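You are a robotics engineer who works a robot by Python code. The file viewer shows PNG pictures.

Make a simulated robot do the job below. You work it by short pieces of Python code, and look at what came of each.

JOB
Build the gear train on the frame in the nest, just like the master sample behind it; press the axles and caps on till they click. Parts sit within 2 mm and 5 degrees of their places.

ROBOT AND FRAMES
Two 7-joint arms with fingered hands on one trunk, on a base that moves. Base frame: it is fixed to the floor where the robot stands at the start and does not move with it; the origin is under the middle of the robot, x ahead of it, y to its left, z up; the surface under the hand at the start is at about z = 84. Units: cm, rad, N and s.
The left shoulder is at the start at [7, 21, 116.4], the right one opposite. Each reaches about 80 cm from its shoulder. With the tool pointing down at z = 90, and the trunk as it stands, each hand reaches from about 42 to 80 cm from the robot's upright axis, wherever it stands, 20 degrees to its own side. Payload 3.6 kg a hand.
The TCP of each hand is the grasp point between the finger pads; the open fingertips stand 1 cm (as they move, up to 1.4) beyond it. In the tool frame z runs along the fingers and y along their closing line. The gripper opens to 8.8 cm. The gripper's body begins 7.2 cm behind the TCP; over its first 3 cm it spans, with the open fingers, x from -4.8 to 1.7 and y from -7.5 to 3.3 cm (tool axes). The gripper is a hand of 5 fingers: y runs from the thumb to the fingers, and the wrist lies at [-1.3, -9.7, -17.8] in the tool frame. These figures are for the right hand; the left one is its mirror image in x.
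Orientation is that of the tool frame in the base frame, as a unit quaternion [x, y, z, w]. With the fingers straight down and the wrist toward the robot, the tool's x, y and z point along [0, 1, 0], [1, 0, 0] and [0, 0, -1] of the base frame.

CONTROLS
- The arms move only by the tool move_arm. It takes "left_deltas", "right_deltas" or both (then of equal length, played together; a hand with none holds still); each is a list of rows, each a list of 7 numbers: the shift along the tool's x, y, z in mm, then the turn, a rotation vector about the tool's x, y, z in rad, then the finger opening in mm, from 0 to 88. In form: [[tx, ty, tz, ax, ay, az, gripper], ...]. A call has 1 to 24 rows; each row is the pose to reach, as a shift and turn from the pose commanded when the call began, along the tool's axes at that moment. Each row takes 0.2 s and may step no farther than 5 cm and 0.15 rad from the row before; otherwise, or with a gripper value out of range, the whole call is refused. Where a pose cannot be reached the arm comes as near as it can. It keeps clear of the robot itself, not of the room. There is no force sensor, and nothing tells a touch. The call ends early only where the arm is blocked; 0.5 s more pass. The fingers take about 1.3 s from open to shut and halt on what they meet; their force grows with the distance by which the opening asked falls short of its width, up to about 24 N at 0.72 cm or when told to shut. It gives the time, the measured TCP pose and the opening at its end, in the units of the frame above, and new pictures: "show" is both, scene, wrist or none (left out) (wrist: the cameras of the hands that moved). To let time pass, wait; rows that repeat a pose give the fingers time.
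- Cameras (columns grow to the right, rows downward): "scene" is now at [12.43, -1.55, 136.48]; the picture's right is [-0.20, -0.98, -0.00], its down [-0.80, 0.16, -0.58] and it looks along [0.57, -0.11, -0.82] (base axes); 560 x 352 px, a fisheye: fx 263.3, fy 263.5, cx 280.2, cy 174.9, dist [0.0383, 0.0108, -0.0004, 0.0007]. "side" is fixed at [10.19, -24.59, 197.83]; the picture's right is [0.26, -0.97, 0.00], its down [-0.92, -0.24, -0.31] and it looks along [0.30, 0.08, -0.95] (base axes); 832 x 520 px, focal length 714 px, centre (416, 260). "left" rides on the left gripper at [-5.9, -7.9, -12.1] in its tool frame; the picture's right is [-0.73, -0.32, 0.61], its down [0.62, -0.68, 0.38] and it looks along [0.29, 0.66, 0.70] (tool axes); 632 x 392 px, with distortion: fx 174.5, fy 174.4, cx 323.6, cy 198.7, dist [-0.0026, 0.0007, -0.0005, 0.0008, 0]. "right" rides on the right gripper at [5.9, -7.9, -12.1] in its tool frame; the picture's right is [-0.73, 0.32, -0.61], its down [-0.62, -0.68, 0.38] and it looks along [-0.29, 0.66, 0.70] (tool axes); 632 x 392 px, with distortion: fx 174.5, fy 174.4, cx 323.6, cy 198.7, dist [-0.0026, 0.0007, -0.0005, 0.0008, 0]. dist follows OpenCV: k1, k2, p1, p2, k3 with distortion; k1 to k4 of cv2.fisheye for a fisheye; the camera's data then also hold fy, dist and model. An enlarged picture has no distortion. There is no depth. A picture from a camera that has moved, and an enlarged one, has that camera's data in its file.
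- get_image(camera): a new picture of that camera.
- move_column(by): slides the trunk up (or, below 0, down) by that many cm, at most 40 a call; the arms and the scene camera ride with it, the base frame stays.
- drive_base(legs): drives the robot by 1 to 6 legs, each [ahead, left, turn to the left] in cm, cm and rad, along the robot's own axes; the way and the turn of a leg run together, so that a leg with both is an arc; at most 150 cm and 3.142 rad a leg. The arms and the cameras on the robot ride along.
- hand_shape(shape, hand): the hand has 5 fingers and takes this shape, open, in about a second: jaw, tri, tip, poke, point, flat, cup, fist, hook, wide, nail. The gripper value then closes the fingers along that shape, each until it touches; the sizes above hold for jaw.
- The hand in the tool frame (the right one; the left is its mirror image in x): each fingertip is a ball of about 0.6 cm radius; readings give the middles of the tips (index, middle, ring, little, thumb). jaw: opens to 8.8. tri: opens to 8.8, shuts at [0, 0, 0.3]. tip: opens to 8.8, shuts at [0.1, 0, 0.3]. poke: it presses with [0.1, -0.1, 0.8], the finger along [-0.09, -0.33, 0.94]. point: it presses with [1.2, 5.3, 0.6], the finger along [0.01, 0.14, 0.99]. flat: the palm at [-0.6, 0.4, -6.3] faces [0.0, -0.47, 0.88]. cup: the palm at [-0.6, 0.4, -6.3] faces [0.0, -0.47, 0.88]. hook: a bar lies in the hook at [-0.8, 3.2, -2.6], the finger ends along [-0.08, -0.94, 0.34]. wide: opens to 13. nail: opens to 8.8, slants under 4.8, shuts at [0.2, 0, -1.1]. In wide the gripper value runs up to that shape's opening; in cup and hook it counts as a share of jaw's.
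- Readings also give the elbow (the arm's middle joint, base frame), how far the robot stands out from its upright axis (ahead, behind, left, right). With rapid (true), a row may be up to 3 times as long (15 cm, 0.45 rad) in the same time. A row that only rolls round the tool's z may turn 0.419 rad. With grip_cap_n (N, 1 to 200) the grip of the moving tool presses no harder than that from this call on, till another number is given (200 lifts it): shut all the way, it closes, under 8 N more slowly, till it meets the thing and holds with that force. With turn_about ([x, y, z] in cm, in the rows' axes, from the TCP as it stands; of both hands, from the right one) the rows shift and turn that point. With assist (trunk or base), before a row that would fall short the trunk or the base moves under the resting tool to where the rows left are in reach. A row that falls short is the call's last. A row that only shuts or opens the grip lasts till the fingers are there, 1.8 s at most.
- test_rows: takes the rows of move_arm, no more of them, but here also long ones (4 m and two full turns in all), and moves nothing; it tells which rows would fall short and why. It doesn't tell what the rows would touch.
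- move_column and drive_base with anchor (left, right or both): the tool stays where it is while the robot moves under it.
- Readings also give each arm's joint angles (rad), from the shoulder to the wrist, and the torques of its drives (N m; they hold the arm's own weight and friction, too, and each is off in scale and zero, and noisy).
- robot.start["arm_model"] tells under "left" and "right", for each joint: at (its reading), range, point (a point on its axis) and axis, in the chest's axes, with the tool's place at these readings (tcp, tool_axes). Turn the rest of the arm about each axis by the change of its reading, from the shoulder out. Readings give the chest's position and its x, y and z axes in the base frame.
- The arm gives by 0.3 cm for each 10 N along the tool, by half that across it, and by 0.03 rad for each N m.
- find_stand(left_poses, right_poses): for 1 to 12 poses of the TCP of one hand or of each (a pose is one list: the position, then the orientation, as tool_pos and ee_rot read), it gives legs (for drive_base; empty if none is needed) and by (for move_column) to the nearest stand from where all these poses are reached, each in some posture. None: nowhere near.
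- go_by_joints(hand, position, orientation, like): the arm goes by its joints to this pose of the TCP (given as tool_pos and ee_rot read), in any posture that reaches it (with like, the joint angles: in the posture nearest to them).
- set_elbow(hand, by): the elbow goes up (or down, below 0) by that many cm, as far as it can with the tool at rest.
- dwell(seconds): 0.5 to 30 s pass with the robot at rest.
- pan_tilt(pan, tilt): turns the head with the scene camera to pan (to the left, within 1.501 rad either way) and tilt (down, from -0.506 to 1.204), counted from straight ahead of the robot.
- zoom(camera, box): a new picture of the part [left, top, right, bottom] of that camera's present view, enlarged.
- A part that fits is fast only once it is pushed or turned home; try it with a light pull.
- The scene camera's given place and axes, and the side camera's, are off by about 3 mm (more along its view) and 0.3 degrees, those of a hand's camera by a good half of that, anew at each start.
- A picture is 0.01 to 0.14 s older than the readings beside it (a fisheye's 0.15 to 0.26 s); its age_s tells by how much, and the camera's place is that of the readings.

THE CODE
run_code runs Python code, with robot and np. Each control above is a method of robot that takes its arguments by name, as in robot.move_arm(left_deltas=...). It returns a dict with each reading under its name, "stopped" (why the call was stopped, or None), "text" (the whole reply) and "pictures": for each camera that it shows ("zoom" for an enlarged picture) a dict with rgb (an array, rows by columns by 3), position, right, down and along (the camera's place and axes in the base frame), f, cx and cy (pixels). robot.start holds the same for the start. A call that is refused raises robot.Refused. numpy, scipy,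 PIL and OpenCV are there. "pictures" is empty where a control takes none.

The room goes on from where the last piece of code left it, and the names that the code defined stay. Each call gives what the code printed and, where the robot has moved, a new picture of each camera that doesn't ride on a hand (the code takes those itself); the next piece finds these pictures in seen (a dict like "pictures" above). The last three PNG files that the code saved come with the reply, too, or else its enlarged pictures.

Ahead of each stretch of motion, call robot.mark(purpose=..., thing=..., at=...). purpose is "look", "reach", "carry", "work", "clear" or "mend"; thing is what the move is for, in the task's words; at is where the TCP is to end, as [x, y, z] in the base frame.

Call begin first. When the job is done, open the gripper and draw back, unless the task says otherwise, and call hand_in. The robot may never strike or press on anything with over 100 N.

Request:
begin()

```text
The code runs in /workdir/runs/start0.
clock: 0.0
left_tool_pos: [56.44, 6.68, 113.42]
left_ee_rot: [0.707, 0.707, 0.0, -0.002]
left_opening: 8.75
left_shape: jaw
left_fingertips: [[-0.47, 4.93, 0.19], [0.87, 4.98, 0.33], [2.26, 4.98, 0.02], [3.61, 4.83, -1.64], [-0.02, -4.99, 0.1]]
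left_joint angles: [1.986, 0.515, -1.642, 1.684, 1.346, -1.412, 1.194]
left_joint torques: [13.62, -0.46, 4.77, -1.95, -0.41, 0.05, 0.04]
left_elbow: [32.81, 33.67, 127.67]
right_tool_pos: [41.14, -31.93, 115.56]
right_ee_rot: [0.707, 0.707, 0.0, -0.001]
right_opening: 8.76
right_shape: jaw
right_fingertips: [[0.45, 4.88, 0.17], [-0.92, 4.95, 0.37], [-2.35, 4.97, 0.06], [-3.6, 4.81, -1.6], [-0.04, -4.93, 0.16]]
right_joint angles: [0.188, 1.93, 0.258, 2.215, 1.705, -1.203, 0.747]
right_joint torques: [5.29, 8.75, 5.0, -3.22, -0.24, 0.44, 0.05]
right_elbow: [7.64, -49.52, 128.31]
trunk travel left (down, up): [-70.0, 24.0]
robot x, y, heading: [-0.03, -0.34, -0.002]
stands out: [62.9, 26.7, 39.9, 57.3]
chest position: [0.3, -0.17, 116.34]
chest axes: [[1.0, 0.0, -0.0023], [0.0, 1.0, 0.0009], [0.0023, -0.0009, 1.0]]
head pan, tilt: [-0.197, 0.951]
at 0 s; pictures: scene, side
```

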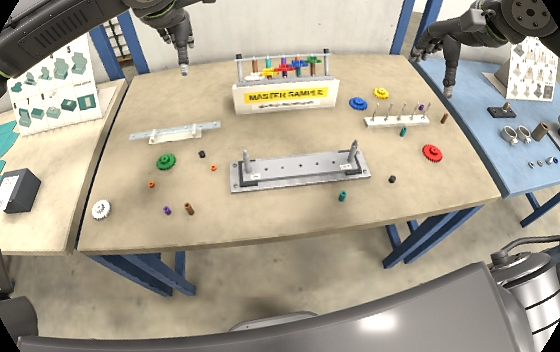

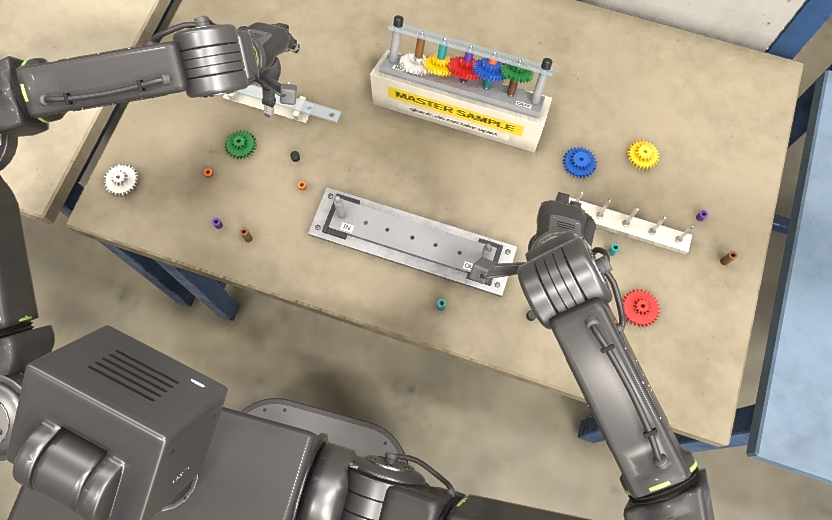

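```python
from PIL import Image
import json
print(robot.start.keys())
print(robot.start['arm_model'])
for k,v in robot.start['pictures'].items():
    print(k,{a:b for a,b in v.items() if a!='rgb'})
r=robot.zoom(camera='side',box=[360,0,570,160])
Image.fromarray(r['pictures']['zoom']['rgb']).save('a.png')
print(r['text'])
r=robot.zoom(camera='scene',box=[220,35,350,120])
Image.fromarray(r['pictures']['zoom']['rgb']).save('b.png')
print(r['text'])
```

```text
dict_keys(['stopped', 'text', 'clock', 'left_tool_pos', 'left_ee_rot', 'left_opening', 'left_shape', 'left_fingertips', 'left_joint angles', 'left_joint torques', 'left_elbow', 'right_tool_pos', 'right_ee_rot', 'right_opening', 'right_shape', 'right_fingertips', 'right_joint angles', 'right_joint torques', 'right_elbow', 'trunk travel left (down, up)', 'robot x, y, heading', 'stands out', 'chest position', 'chest axes', 'head pan, tilt', 'pictures', 'arm_model'])
{'left': {'at': [1.98566, 0.51522, -1.64148, 1.68477, 1.34652, -1.41215, 1.19468], 'range': [[-1.15192, 2.96706], [-0.40143, 2.56563], [-2.56563, 2.56563], [0.03491, 2.51327], [-2.86234, 2.86234], [-1.41372, 1.41372], [-3.00197, 3.00197]], 'point': [[6.73, 14.34, 0.02], [6.73, 21.14, 0.01], [14.05, 25.67, 3.25], [32.53, 33.73, 11.21], [38.57, 26.31, 13.15], [46.18, 8.13, 15.02], [49.5, 8.12, 10.64]], 'axis': [[0.0, -1.0, 0.0009], [-0.4052, 0.0008, 0.9142], [-0.7956, -0.493, -0.3521], [0.3723, 0.0606, -0.9261], [-0.3843, 0.9184, -0.0944], [-0.7408, -0.3678, -0.5621], [-0.6047, 0.0008, 0.7964]], 'slides': [False, False, False, False, False, False, False], 'tcp': [55.93, 6.85, -2.73], 'tool_axes': [[0.0001, 1.0, -0.0009], [1.0, -0.0001, 0.0037], [0.0037, -0.0009, -1.0]]}, 'right': {'at': [0.18832, 1.93051, 0.25796, 2.21465, 1.70431, -1.20218, 0.74718], 'range':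 [[-1.15192, 2.96706], [-0.40143, 2.56563], [-2.56563, 2.56563], [0.03491, 2.51327], [-2.86234, 2.86234], [-1.41372, 1.41372], [-3.00197, 3.00197]], 'point': [[6.73, -14.13, 0.04], [6.73, -20.92, 0.05], [6.12, -29.53, 3.24], [7.31, -49.36, 11.89], [15.85, -45.48, 14.61], [30.96, -32.93, 17.1], [34.29, -32.93, 12.72]], 'axis': [[0.0, -1.0, 0.0009], [-0.9819, -0.0002, -0.1895], [-0.0667, -0.9357, 0.3465], [-0.422, 0.3411, 0.84], [0.7632, 0.6338, 0.1261], [0.5412, -0.7335, 0.4112], [0.6044, -0.0007, -0.7967]], 'slides': [False, False, False, False, False, False, False], 'tcp': [40.71, -31.68, -0.65], 'tool_axes': [[0.0003, 1.0, -0.0007], [1.0, -0.0003, 0.0032], [0.0032, -0.0007, -1.0]]}}
scene {'position': array([ 12.43,  -1.55, 136.48]), 'right': array([-1.960e-01, -9.806e-01, -4.000e-04]), 'down': array([-0.7997,  0.1601, -0.5787]), 'along': array([ 0.5675, -0.1131, -0.8156]), 'f': 263.3, 'cx': 280.2, 'cy': 174.9, 'fy': 263.5, 'dist': array([ 0.0383,  0.0108, -0.0004,  0.0007]), 'model': 'fisheye', 'age_s': 0.214}
right {'position': array([ 33.48, -25.96, 127.54]), 'right': array([ 0.3235, -0.7264,  0.6063]), 'down': array([-0.682 , -0.6232, -0.3827]), 'along': array([ 0.6559, -0.2898, -0.697 ]), 'f': 174.5, 'cx': 323.6, 'cy': 198.7, 'fy': 174.4, 'dist': array([-0.0026,  0.0007, -0.0005,  0.0008,  0.    ]), 'model': 'radial', 'age_s': 0.048}
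left {'position': array([ 48.52,   0.79, 125.62]), 'right': array([-0.3229, -0.7264, -0.6067]), 'down': array([-0.6828,  0.6227, -0.3822]), 'along': array([ 0.6554,  0.2908, -0.697 ]), 'f': 174.5, 'cx': 323.6, 'cy': 198.7, 'fy': 174.4, 'dist': array([-0.0026,  0.0007, -0.0005,  0.0008,  0.    ]), 'model': 'radial', 'age_s': 0.031}
side {'position': array([ 10.19, -24.59, 197.83]), 'right': array([ 0.2573, -0.9663,  0.    ]), 'down': array([-0.9193, -0.2447, -0.3082]), 'along': array([ 0.2978,  0.0793, -0.9513]), 'f': 714.3, 'cx': 416.0, 'cy': 260.0, 'age_s': 0.109}
3.25 times; it has an f, cx and cy of its own
3.87 times; it has an f, cx and cy of its own
at 0 s; pictures: a.png, b.png
```

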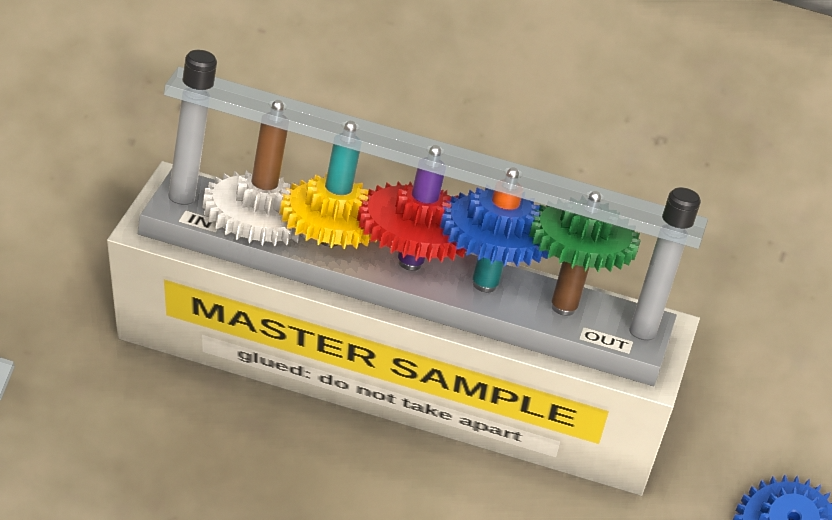

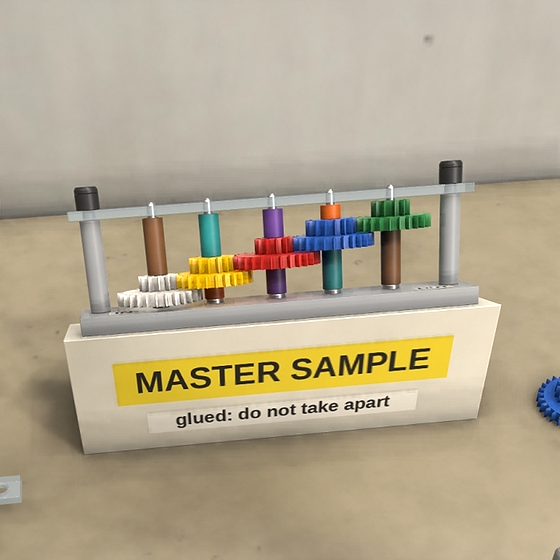

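```python
def Z(cam,box,name=None):
    r=robot.zoom(camera=cam,box=box)
    p=r['pictures']['zoom']
    if name: Image.fromarray(p['rgb']).save(name)
    return p
p1=Z('scene',[232,42,292,92],'a.png')
p2=Z('scene',[278,40,338,90],'b.png')
p3=Z('side',[300,170,530,310],'c.png')
print({a:b for a,b in p1.items() if a!='rgb'})
```

```text
{'position': array([ 12.43,  -1.55, 136.48]), 'right': array([-1.960e-01, -9.806e-01, -4.000e-04]), 'down': array([-0.7997,  0.1601, -0.5787]), 'along': array([ 0.5675, -0.1131, -0.8156]), 'f': 2089.1, 'cx': 438.0, 'cy': 1194.0, 'age_s': 0.214}
at 0 s; pictures: a.png, b.png, c.png
```

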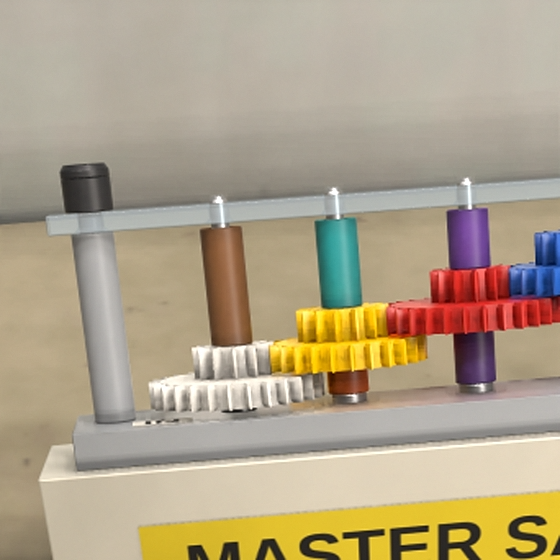

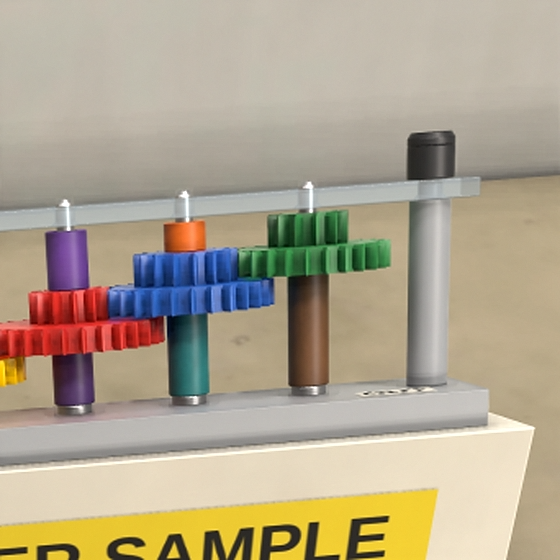

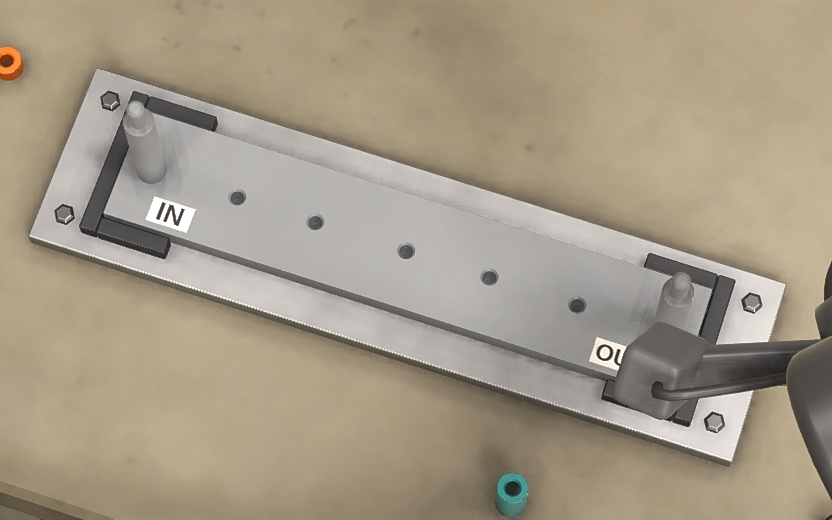

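```python
p1=Z('side',[550,130,750,340],'a.png')
p2=Z('side',[90,70,350,260],'b.png')
p3=Z('scene',[340,75,460,175],'c.png')
```

```text
at 0 s; pictures: a.png, b.png, c.png
```

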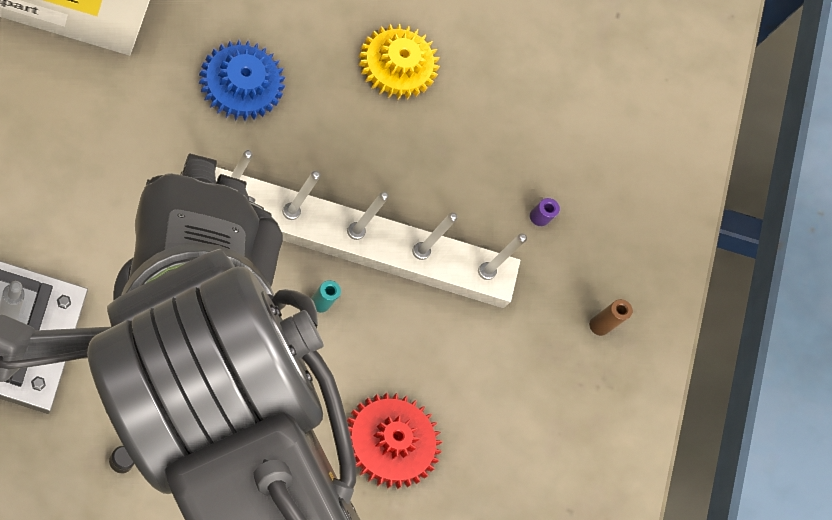

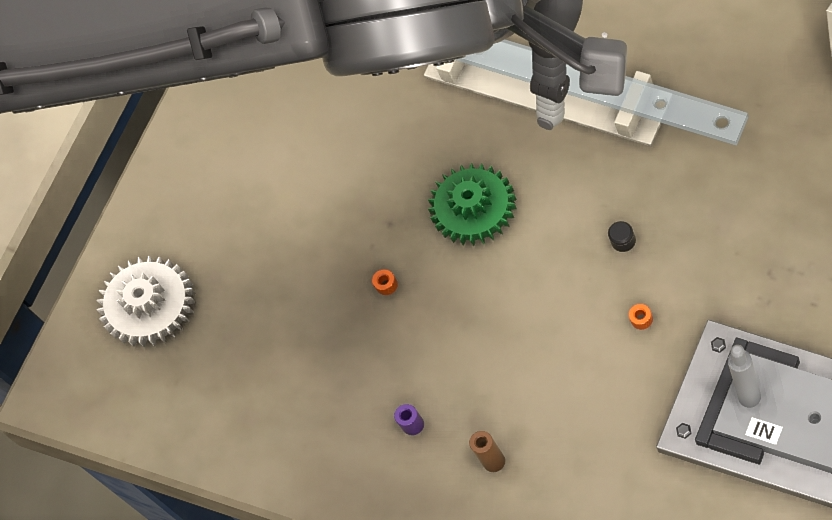

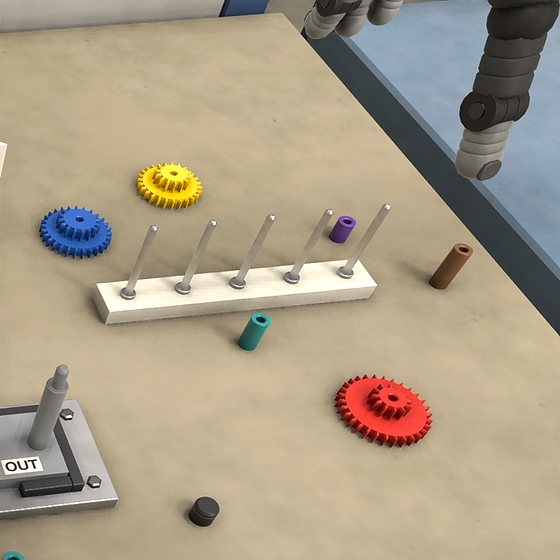

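```python
p1=Z('scene',[360,90,440,145],'a.png')
p2=Z('scene',[120,105,230,180],'b.png')
p3=Z('scene',[220,125,380,215],'c.png')
```

```text
at 0 s; pictures: a.png, b.png, c.png
```

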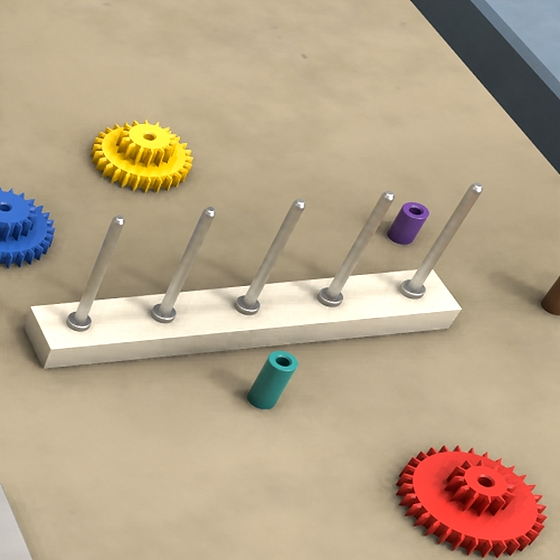

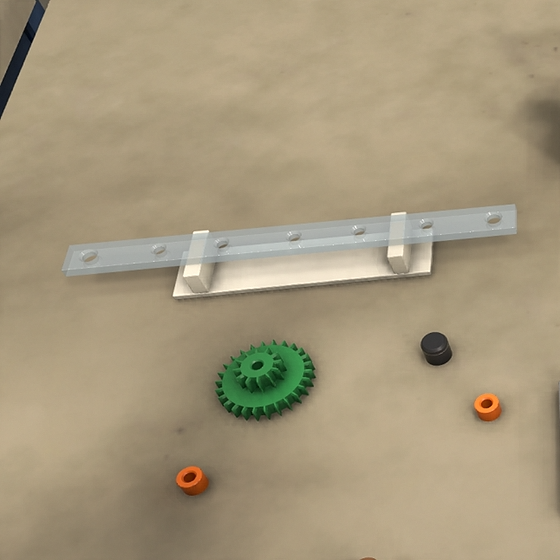

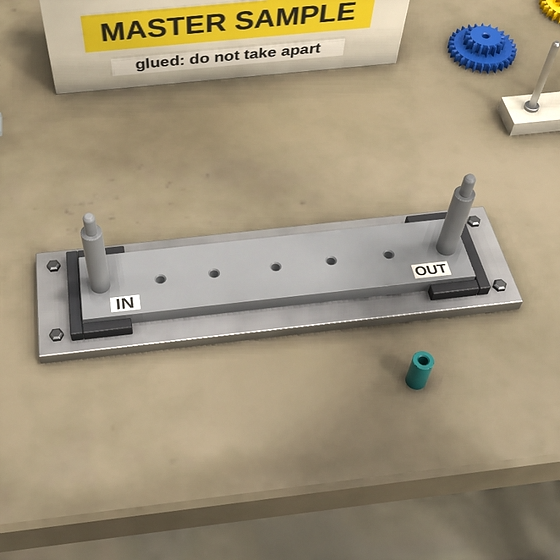

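```python
for c,n in (('left','a.png'),('right','b.png')):
    r=robot.get_image(camera=c)
    p=r['pictures'][c]
    Image.fromarray(p['rgb']).resize((1264,784),Image.LANCZOS).save(n)
    print(r['text'], {a:b for a,b in p.items() if a!='rgb'})
print(robot.start['text'])
import inspect
print([m for m in dir(robot) if not m.startswith('_')])
```

```text
taken {'position': array([ 48.52,   0.79, 125.62]), 'right': array([-0.3229, -0.7264, -0.6067]), 'down': array([-0.6828,  0.6227, -0.3822]), 'along': array([ 0.6554,  0.2908, -0.697 ]), 'f': 174.5, 'cx': 323.6, 'cy': 198.7, 'fy': 174.4, 'dist': array([-0.0026,  0.0007, -0.0005,  0.0008,  0.    ]), 'model': 'radial', 'age_s': 0.031}
taken {'position': array([ 33.48, -25.96, 127.54]), 'right': array([ 0.3235, -0.7264,  0.6063]), 'down': array([-0.682 , -0.6232, -0.3827]), 'along': array([ 0.6559, -0.2898, -0.697 ]), 'f': 174.5, 'cx': 323.6, 'cy': 198.7, 'fy': 174.4, 'dist': array([-0.0026,  0.0007, -0.0005,  0.0008,  0.    ]), 'model': 'radial', 'age_s': 0.048}
clock: 0.0
left_tool_pos: [56.44, 6.68, 113.42]
left_ee_rot: [0.707, 0.707, 0.0, -0.002]
left_opening: 8.75
left_shape: jaw
left_fingertips: [[-0.47, 4.93, 0.19], [0.87, 4.98, 0.33], [2.26, 4.98, 0.02], [3.61, 4.83, -1.64], [-0.02, -4.99, 0.1]]
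left_joint angles: [1.986, 0.515, -1.642, 1.684, 1.346, -1.412, 1.194]
left_joint torques: [13.62, -0.46, 4.77, -1.95, -0.41, 0.05, 0.04]
left_elbow: [32.81, 33.67, 127.67]
right_tool_pos: [41.14, -31.93, 115.56]
right_ee_rot: [0.707, 0.707, 0.0, -0.001]
right_opening: 8.76
right_shape: jaw
right_fingertips: [[0.45, 4.88, 0.17], [-0.92, 4.95, 0.37], [-2.35, 4.97, 0.06], [-3.6, 4.81, -1.6], [-0.04, -4.93, 0.16]]
right_joint angles: [0.188, 1.93, 0.258, 2.215, 1.705, -1.203, 0.747]
right_joint torques: [5.29, 8.75, 5.0, -3.22, -0.24, 0.44, 0.05]
right_elbow: [7.64, -49.52, 128.31]
trunk travel left (down, up): [-70.0, 24.0]
robot x, y, heading: [-0.03, -0.34, -0.002]
stands out: [62.9, 26.7, 39.9, 57.3]
chest position: [0.3, -0.17, 116.34]
chest axes: [[1.0, 0.0, -0.0023], [0.0, 1.0, 0.0009], [0.0023, -0.0009, 1.0]]
head pan, tilt: [-0.197, 0.951]
['Refused', 'start']
at 0 s; pictures: a.png, b.png
```

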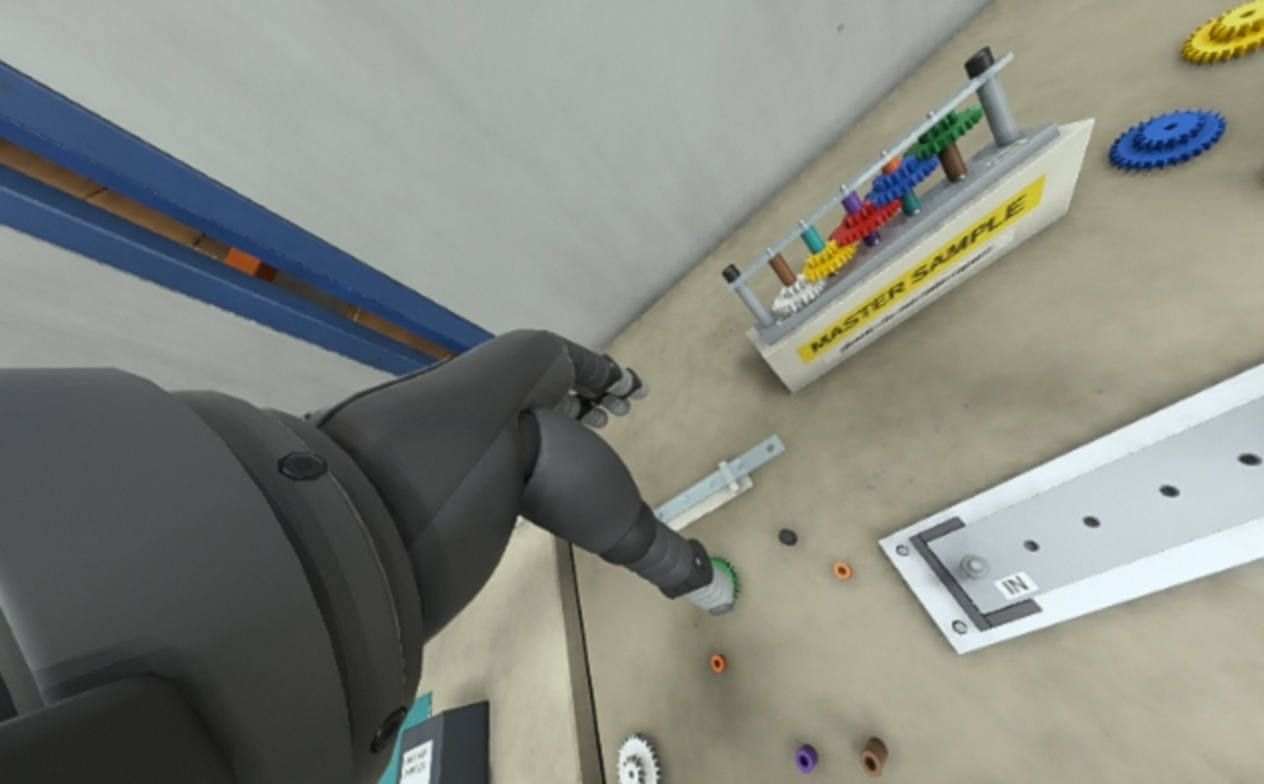

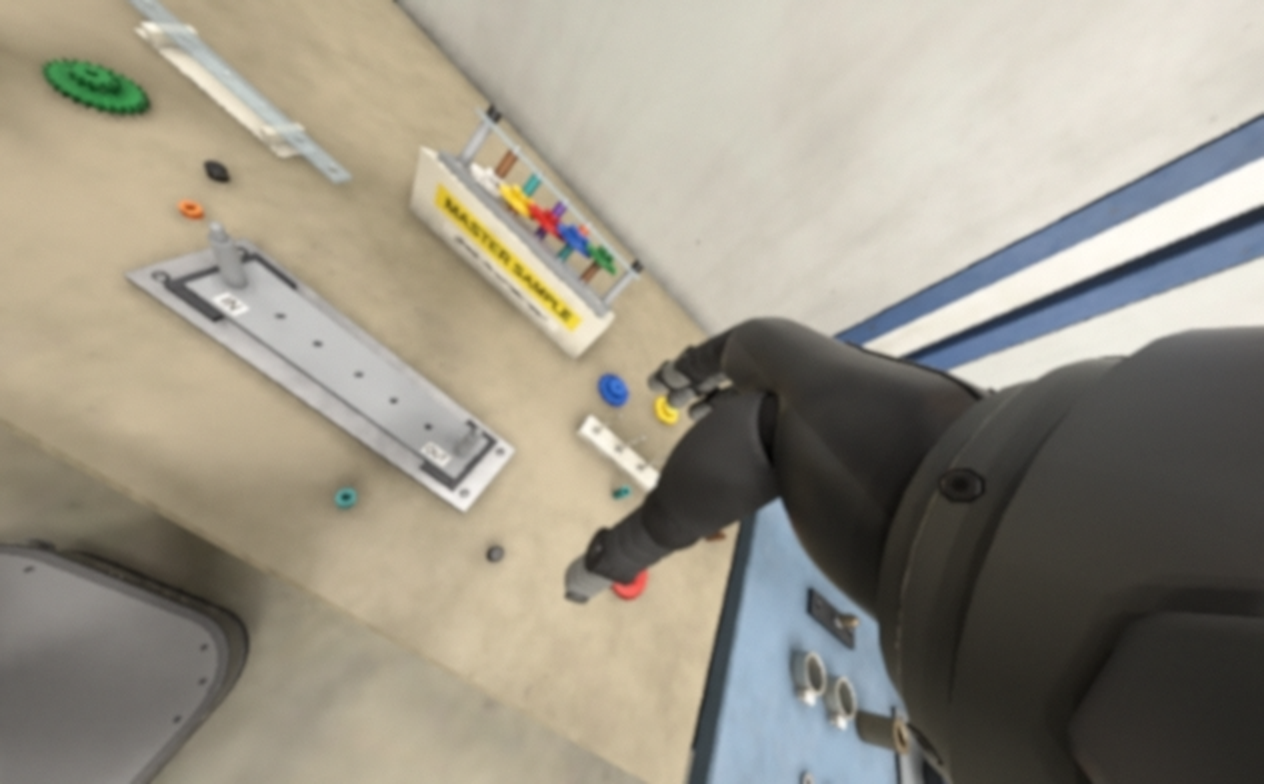

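```python
import cv2, pickle
from PIL import ImageDraw
from scipy.spatial.transform import Rotation as Rot
from scipy.optimize import least_squares
np.set_printoptions(precision=3,suppress=True,linewidth=150)
def camR(p):
    M=np.array([p['right'],p['down'],p['along']],float)
    U,S,Vt=np.linalg.svd(M); return U@Vt
def ray(p,u,v):
    x=(u-p['cx'])/p['f']; y=(v-p['cy'])/p.get('fy',p['f'])
    m=p.get('model')
    if m=='fisheye':
        q=cv2.fisheye.undistortPoints(np.array([[[x,y]]],float),np.eye(3),np.array(p['dist'],float))[0,0]; x,y=q
    elif m=='radial':
        q=cv2.undistortPoints(np.array([[[x,y]]],float),np.eye(3),np.array(p['dist'],float))[0,0]; x,y=q
    d=camR(p).T@np.array([x,y,1.]); return d/np.linalg.norm(d)
def proj(p,X):
    X=np.asarray(X,float); sh=X.shape[:-1]
    c=(X.reshape(-1,3)-p['position'])@camR(p).T
    m=p.get('model')
    x=c[:,0]/c[:,2]; y=c[:,1]/c[:,2]
    if m=='fisheye':
        r=np.hypot(x,y)+1e-12; th=np.arctan(r); k=p['dist']
        td=th*(1+k[0]*th**2+k[1]*th**4+k[2]*th**6+k[3]*th**8); x=x*td/r; y=y*td/r
    elif m=='radial':
        k1,k2,a,b,k3=p['dist']; r2=x*x+y*y; s=1+k1*r2+k2*r2**2+k3*r2**3
        x,y=x*s+2*a*x*y+b*(r2+2*x*x), y*s+a*(r2+2*y*y)+2*b*x*y
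    return np.stack([p['cx']+p['f']*x,p['cy']+p.get('fy',p['f'])*y],-1).reshape(sh+(2,))
def onz(p,u,v,z):
    d=ray(p,u,v); return p['position']+d*(z-p['position'][2])/d[2]
def tri(obs):
    A=np.zeros((3,3)); b=np.zeros(3)
    for p,u,v in obs:
        d=ray(p,u,v); M=np.eye(3)-np.outer(d,d); A+=M; b+=M@p['position']
    X=np.linalg.solve(A,b)
    res=[np.linalg.norm(np.cross(X-p['position'],ray(p,u,v))) for p,u,v in obs]
    return X,np.array(res)
S0=robot.start['pictures']
pts={'h1':((365.6,223),(272,170)),'h5':((459.6,253),(335,162)),
'white':((120,179),(100,208)),'green':((240,143),(165,160)),'blue':((580,160),(359,102)),'yellow':((644,154),(381,91)),'red':((643,306),(434,152)),
'orA':((208,171),(151,184)),'orB':((302,184),(213,167)),'puA':((216,221),(167,209)),'brA':((244,231),(188,206)),'teA':((441,302),(342,194)),'teB':((616,247),(404,129)),'puB':((703,213),(422,106)),'brB':((733,255),(446,115)),'capA':((295,155),(202,153))}
for k,(a,b) in pts.items():
    X,res=tri([(S0['side'],*a),(S0['scene'],*b)]); print(k,X,res)
```

```text
h1 [48.177 -6.274 88.2  ] [0.557 0.557]
h5 [ 47.706 -21.964  87.457] [0.028 0.028]
white [46.101 37.009 86.514] [0.051 0.051]
green [57.899 19.78  86.216] [0.072 0.072]
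blue [ 69.864 -37.93   86.166] [0.037 0.037]
yellow [ 73.929 -48.157  86.43 ] [0.256 0.256]
red [ 47.057 -52.727  85.779] [0.101 0.101]
orA [51.907 23.762 84.969] [0.009 0.009]
orB [53.613  7.218 85.365] [0.027 0.027]
puA [43.109 18.608 86.33 ] [0.132 0.132]
brA [42.226 13.095 87.67 ] [0.086 0.086]
teA [ 39.178 -21.016  86.714] [0.018 0.018]
teB [ 55.565 -46.421  87.056] [0.103 0.103]
puB [ 65.393 -59.658  86.414] [0.048 0.048]
brB [ 58.662 -64.801  88.027] [0.071 0.071]
capA [58.221  9.824 86.07 ] [0.002 0.002]
at 0 s; pictures: none, as the robot has not moved
```

```python
SZ={'side':(832,520),'scene':(560,352),'left':(632,392),'right':(632,392)}
def full(cam):
    return robot.get_image(camera=cam)['pictures'][cam]
def look(cam,X,half_cm,base=None,minpx=None):
    p=base if base is not None else full(cam)
    X=np.asarray(X,float)
    R=camR(p); d=X-p['position']; d/=np.linalg.norm(d)
    a=np.cross(d,R[1]); a/=np.linalg.norm(a); b=np.cross(d,a)
    uv=proj(p,np.array([X+half_cm*(s*a+t*b) for s,t in ((1,0),(-1,0),(0,1),(0,-1))]))
    c=proj(p,X); h=max(np.abs(uv-c).max(),minpx or 0)
    W,H=SZ[cam]
    box=[max(0,c[0]-h),max(0,c[1]-h),min(W,c[0]+h),min(H,c[1]+h)]
    box=[int(round(x)) for x in box]
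    return Z(cam,box)
def rect(p,X,half,n=300):
    # top view on the plane z=X[2]; up = +x, left = +y
    s=(np.arange(n)+0.5)/n*2*half-half
    G=np.zeros((n,n,3)); G[...,0]=X[0]-s[:,None]; G[...,1]=X[1]-s[None,:]; G[...,2]=X[2]
    uv=(proj(p,G)-0.5).astype(np.float32)
    return cv2.remap(p['rgb'],uv[...,0],uv[...,1],cv2.INTER_CUBIC)
def sheet(ims,cols,name,labels=None):
    h=max(i.shape[0] for i in ims); w=max(i.shape[1] for i in ims)
    rows=(len(ims)+cols-1)//cols
    S=np.zeros((rows*h,cols*w,3),np.uint8)
    for k,i in enumerate(ims):
        i=np.ascontiguousarray(i).copy()
        if labels: cv2.putText(i,str(labels[k]),(4,16),0,0.5,(255,255,0),1,cv2.LINE_AA)
        S[k//cols*h:k//cols*h+i.shape[0],k%cols*w:k%cols*w+i.shape[1]]=i
    Image.fromarray(S).save(name)
ims=[];lab=[]
for cam in ('side','scene','left','right'):
    p=look(cam,[48,-10,86.5],3,S0[cam]); print(cam,p['rgb'].shape,p['f'],p['cx'],p['cy'],p['along'])
    ims.append(p['rgb']);lab.append(cam)
sheet(ims,2,'a.png',lab)
```

```text
side (520, 832, 3) 10318.3 798.8 606.7 [ 0.298  0.079 -0.951]
scene (560, 560, 3) 2089.1 233.6 310.8 [ 0.568 -0.113 -0.816]
left (389, 632, 3) 816.3 -772.2 -100.2 [ 0.655  0.291 -0.697]
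right (389, 632, 3) 1471.2 1713.2 377.5 [ 0.656 -0.29  -0.697]
at 0 s; pictures: a.png
```

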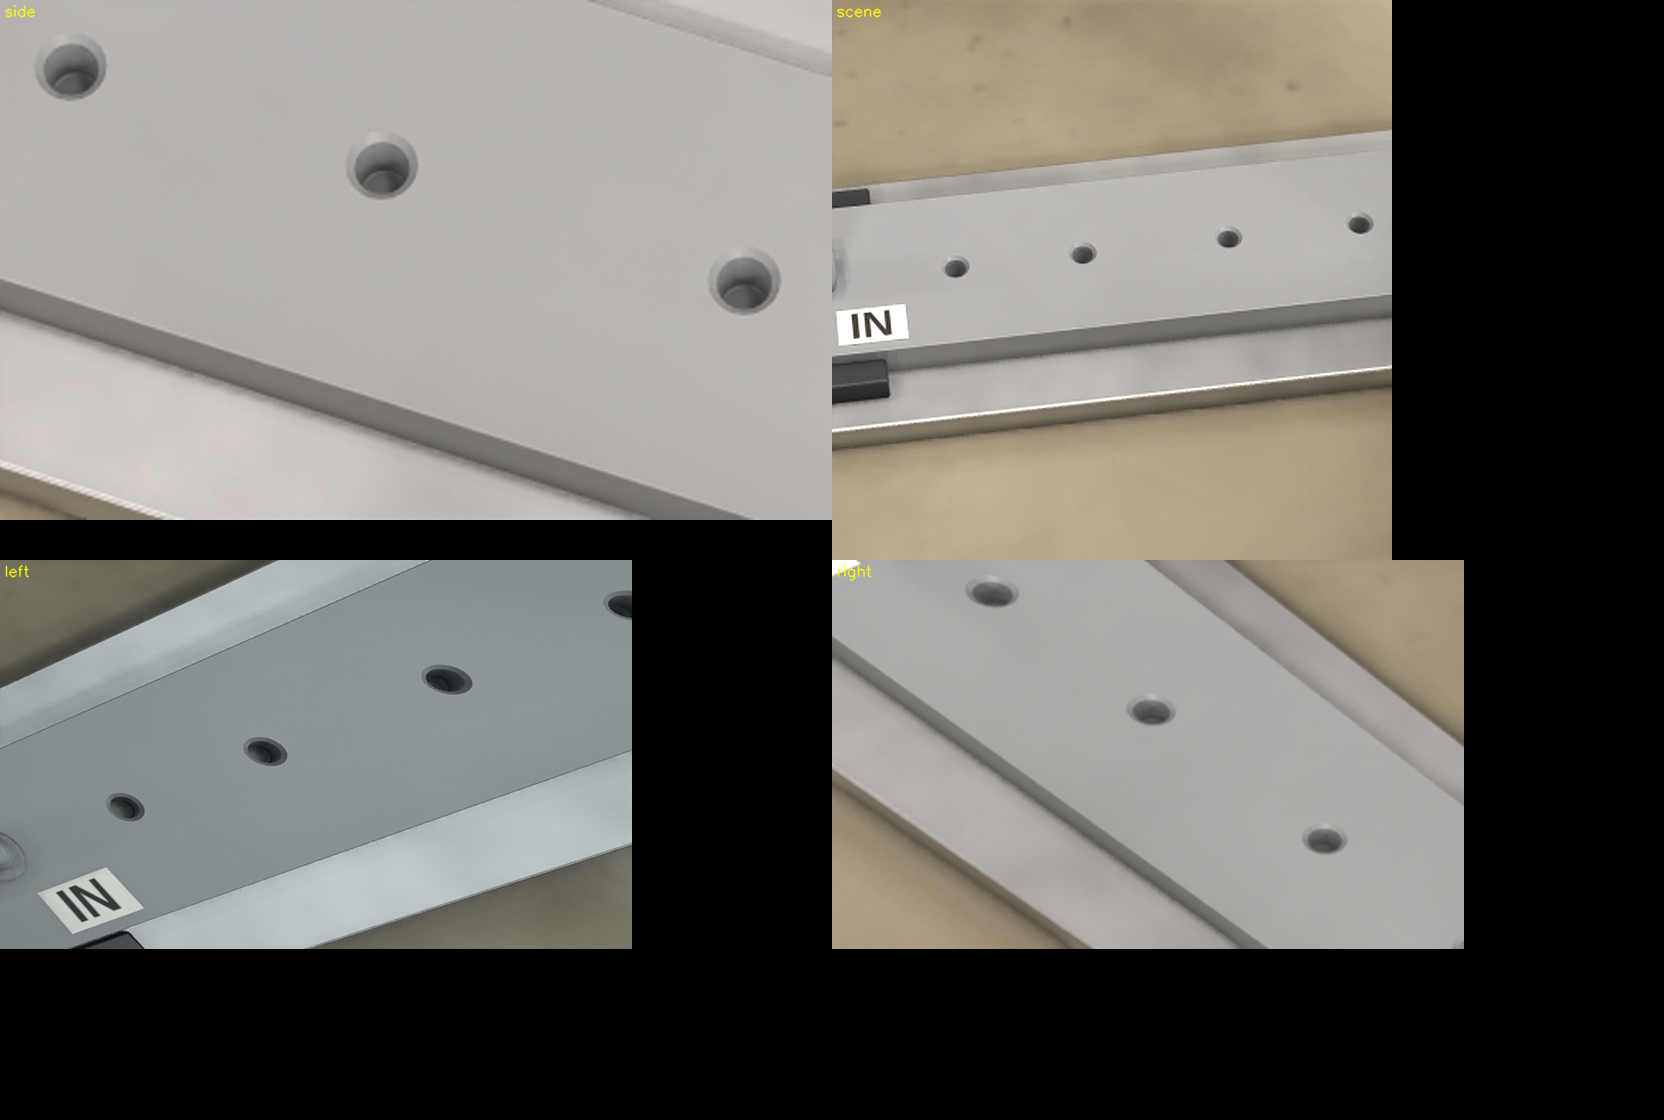

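```python
from scipy.ndimage import map_coordinates, gaussian_filter
from scipy.optimize import minimize
def circ_pts(C,r,n=72,a0=0,a1=2*np.pi):
    t=np.linspace(a0,a1,n,endpoint=False)
    return np.asarray(C)+r*np.stack([np.cos(t),np.sin(t),0*t],-1)
def samp(img,uv):
    return np.stack([map_coordinates(img[...,k],[uv[...,1]-0.5,uv[...,0]-0.5],order=1,mode='nearest') for k in range(img.shape[2])],-1)
def circ_score(p,img,C,r,d=0.025,mask=None):
    a=samp(img,proj(p,circ_pts(C,r-d))); b=samp(img,proj(p,circ_pts(C,r+d)))
    g=np.sqrt(np.linalg.norm(a-b,axis=-1)+1)
    return g.mean() if mask is None else g[mask].mean()
def fitcirc(p,C,rs,search=0.5,step=0.04,d=0.025,sig=1.0,mask=None):
    img=gaussian_filter(p['rgb'].astype(float),(sig,sig,0))
    C=np.array(C,float); best=(-1,None)
    g=np.arange(-search,search+1e-6,step)
    O=np.stack(np.meshgrid(g,g,indexing='ij'),-1).reshape(-1,2); O=np.c_[O,np.zeros(len(O))]
    sc=0
    for r in rs:
        a=samp(img,proj(p,O[:,None]+circ_pts(C,r-max(d,step*.7),36)[None])); b=samp(img,proj(p,O[:,None]+circ_pts(C,r+max(d,step*.7),36)[None]))
        gg=np.sqrt(np.linalg.norm(a-b,axis=-1)+1)
        sc=sc+(gg.mean(1) if mask is None else gg[:,mask[::2]].mean(1))
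    o=O[np.argmax(sc)]
    f=lambda x:-sum(circ_score(p,img,C+[x[0],x[1],0],r,d,mask) for r in rs)
    s=minimize(f,o[:2],method='Nelder-Mead',options=dict(initial_simplex=o[:2]+np.array([[0,0],[.03,0],[0,.03]]),xatol=1e-3,fatol=1e-3))
    return C+[s.x[0],s.x[1],0],-s.fun/len(rs)
rough={'h1':[48.2,-6.2,86],'h2':[48.1,-9.8,86],'h3':[48,-14,86],'h4':[47.9,-17.9,86],'h5':[47.7,-22,86]}
# quick triangulation of hole 2 from the sheet
ps=[look(c,[48,-10,86.5],3,S0[c]) for c in ('side','scene','left','right')]
print(tri([(ps[0],382,165),(ps[1],1083-832,253),(ps[2],265,751-560),(ps[3],1151-832,710-560)]))
print(tri([(ps[0],382,165),(ps[1],1083-832,253)]))
print(tri([(ps[2],265,751-560),(ps[3],1151-832,710-560)]))
print(tri([(ps[0],71,66),(ps[1],956-832,266),(ps[2],125,807-560),(ps[3],992-832,592-560)]))
```

```text
(array([48.72 , -9.294, 86.957]), array([0.114, 0.109, 0.254, 0.091]))
(array([48.821, -9.35 , 86.97 ]), array([0.023, 0.023]))
(array([48.675, -9.228, 86.7  ]), array([0.135, 0.135]))
(array([48.948, -5.541, 86.986]), array([0.11 , 0.118, 0.253, 0.133]))
at 0 s; pictures: 020_zoom.png, 021_zoom.png, 022_zoom.png
```

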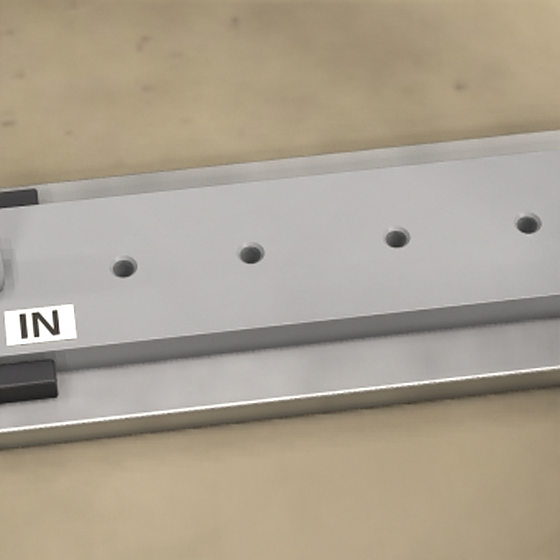

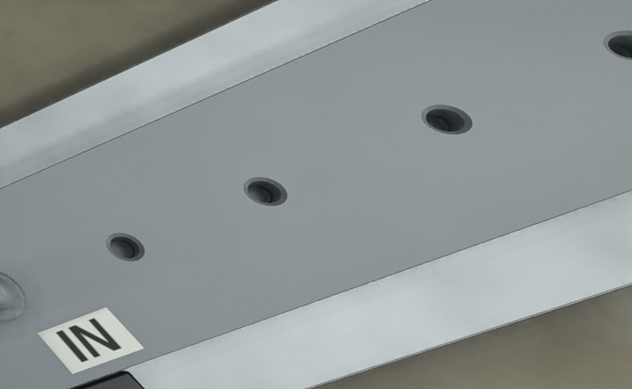

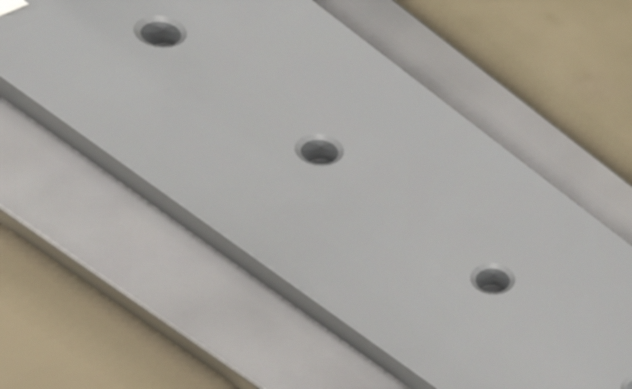

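```python
F={'h1':[48.95,-5.55,86.95],'h2':[48.75,-9.3,86.95],'h3':[48.5,-13.7,86.95],'h4':[48.25,-17.7,86.95],'h5':[48.0,-21.9,86.95]}
for k in ['white','green','blue','yellow','red','orA','orB','puA','brA','teA','teB','puB','brB','capA']:
    a,b=pts[k]; F[k]=tri([(S0['side'],*a),(S0['scene'],*b)])[0]
F['capB']=onz(S0['scene'],392,178,86.1)
ZP={}
def infov(cam,X,m=6):
    p=S0[cam]; c=camR(p)@(np.array(X)-p['position'])
    if c[2]<=0: return False
    u,v=proj(p,X); W,H=SZ[cam]; return m<u<W-m and m<v<H-m
for k in F:
    for cam in ('side','scene','left','right'):
        if infov(cam,F[k]): ZP[k,cam]=look(cam,F[k],3.5,S0[cam])
def grid_show(keys,name,half,n=200):
    ims=[];lab=[]
    for cam in ('side','scene','left','right'):
        for k in keys:
            if (k,cam) in ZP:
                im=rect(ZP[k,cam],F[k],half,n); cv2.drawMarker(im,(n//2,n//2),(255,255,255),0,8,1)
            else: im=np.zeros((n,n,3),np.uint8)
            ims.append(im); lab.append(k+' '+cam)
    sheet(ims,len(keys),name,lab)
grid_show(['white','green','blue','yellow','red'],'a.png',3.5,280)
grid_show(['orA','orB','puA','brA','teA','teB','puB','brB','capA','capB'],'b.png',1.5,160)
grid_show(['h1','h2','h3','h4','h5'],'c.png',1.0,160)
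```

```text
at 0 s; pictures: a.png, b.png, c.png
```

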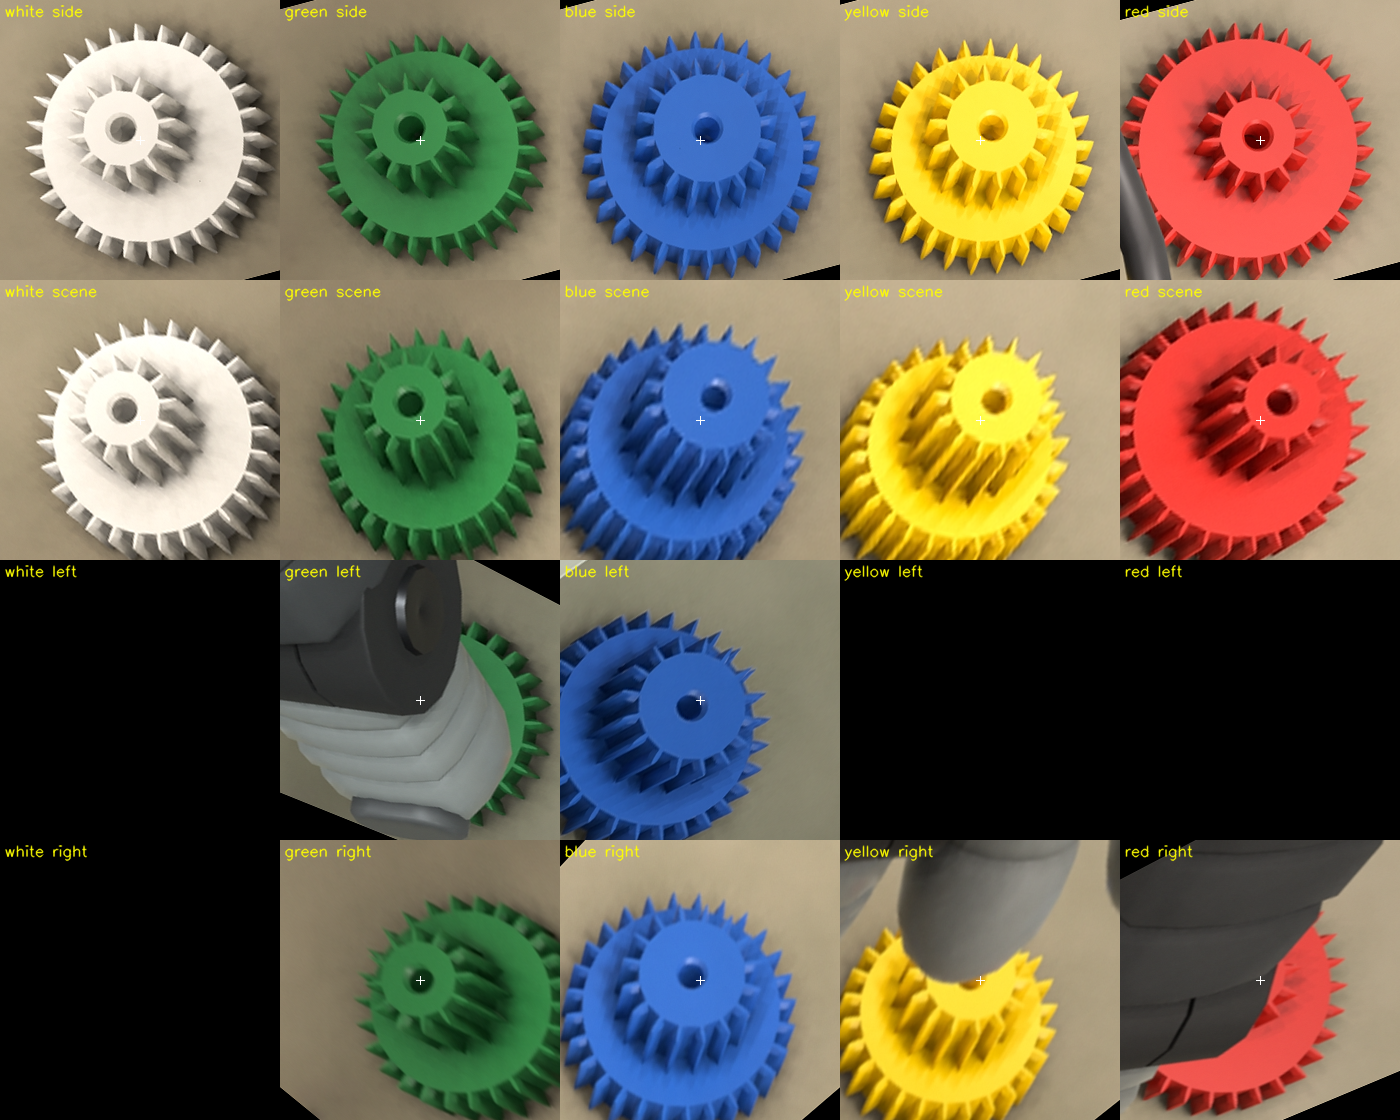

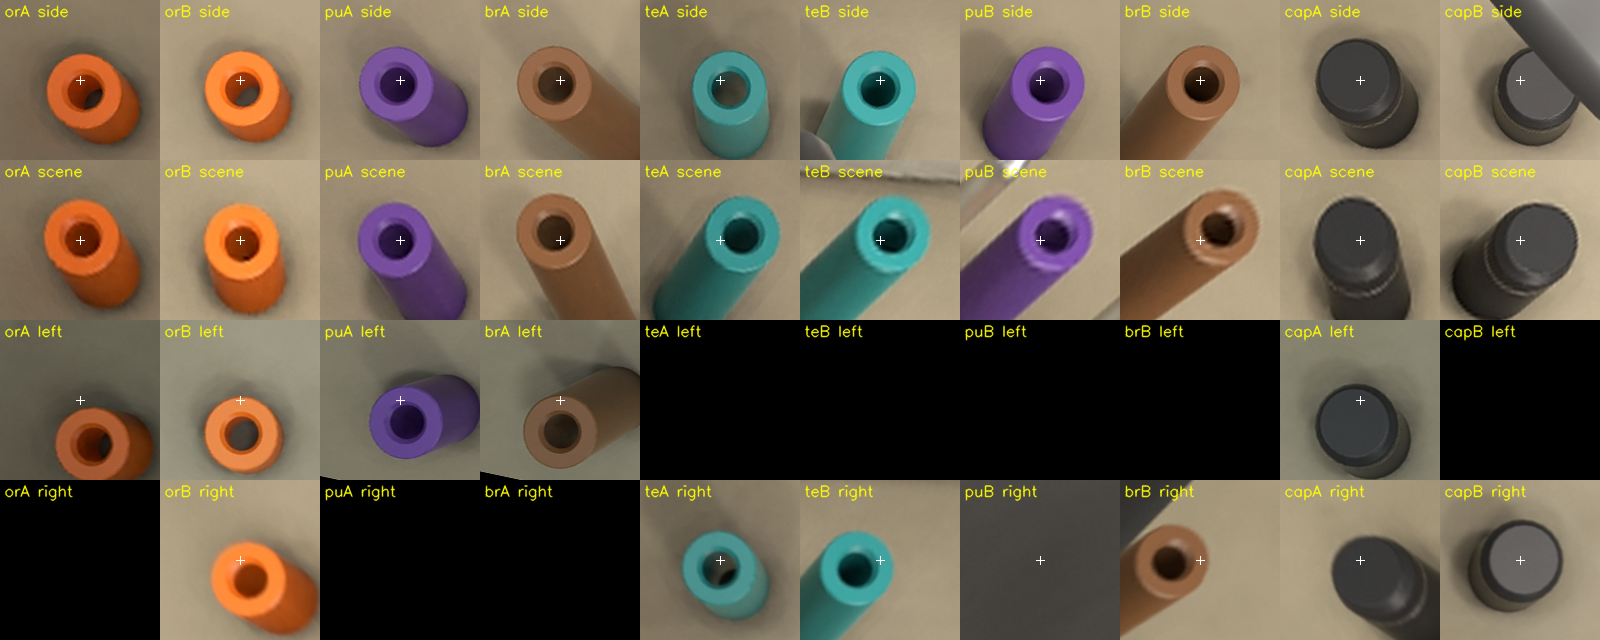

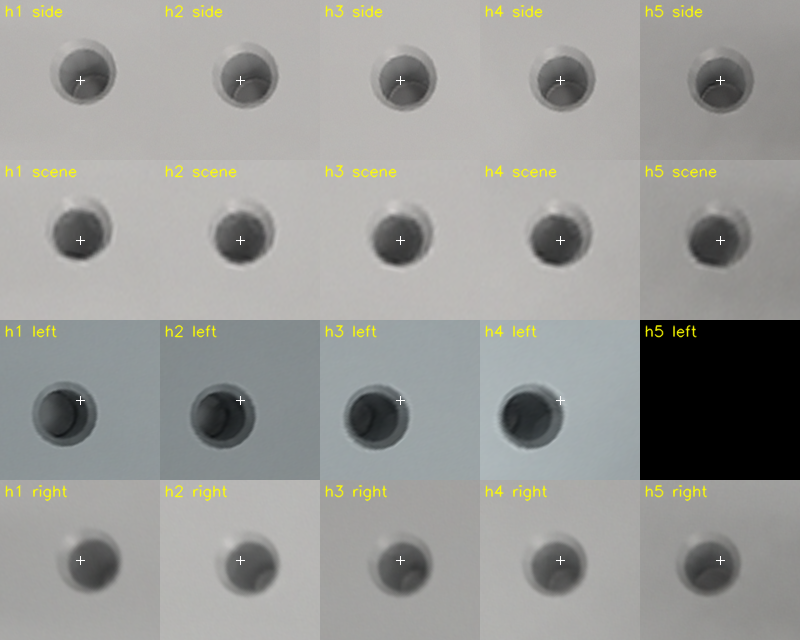

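```python
RS={k:[0.405] for k in ['h1','h2','h3','h4','h5']}
RS.update({k:[0.69,0.42] for k in ['orA','orB','puA','brA','teA','teB','puB','brB']})
RS.update({'white':[0.95,0.42],'green':[0.95,0.42],'red':[0.95,0.42],'blue':[1.35,0.42],'yellow':[1.15,0.42],'capA':[0.66],'capB':[0.66]})
bad={('green','left'),('yellow','right'),('red','right'),('puB','right'),('capB','side')}
OBS={};FIT={}
for (k,cam),p in ZP.items():
    if (k,cam) in bad: continue
    C,s=fitcirc(p,F[k],RS[k],search=0.9 if cam=='left' else 0.7,step=0.04,d=0.03)
    FIT[k,cam]=C; OBS[k,cam]=proj(p,C)
def draw_fit(keys,name,half,n=160):
    ims=[];lab=[]
    for cam in ('side','scene','left','right'):
        for k in keys:
            if (k,cam) in FIT:
                im=rect(ZP[k,cam],FIT[k,cam],half,n)
                for r in RS[k]:
                    for t in np.linspace(0,6.283,16,endpoint=False):
                        cv2.circle(im,(int((n/2-0.5+r/half*n/2*np.cos(t))*16),int((n/2-0.5+r/half*n/2*np.sin(t))*16)),16,(255,0,255) if k!='red' else (0,255,0),-1,cv2.LINE_AA,4)
            else: im=np.zeros((n,n,3),np.uint8)
            ims.append(im); lab.append(k+' '+cam)
    sheet(ims,len(keys),name,lab)
draw_fit(['white','green','blue','yellow','red'],'a.png',1.6,220)
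draw_fit(['orA','orB','puA','brA','teA','teB','puB','brB','capA','capB'],'b.png',1.0,160)
draw_fit(['h1','h2','h3','h4','h5'],'c.png',0.7,160)
```

```text
at 0 s; pictures: a.png, b.png, c.png
```

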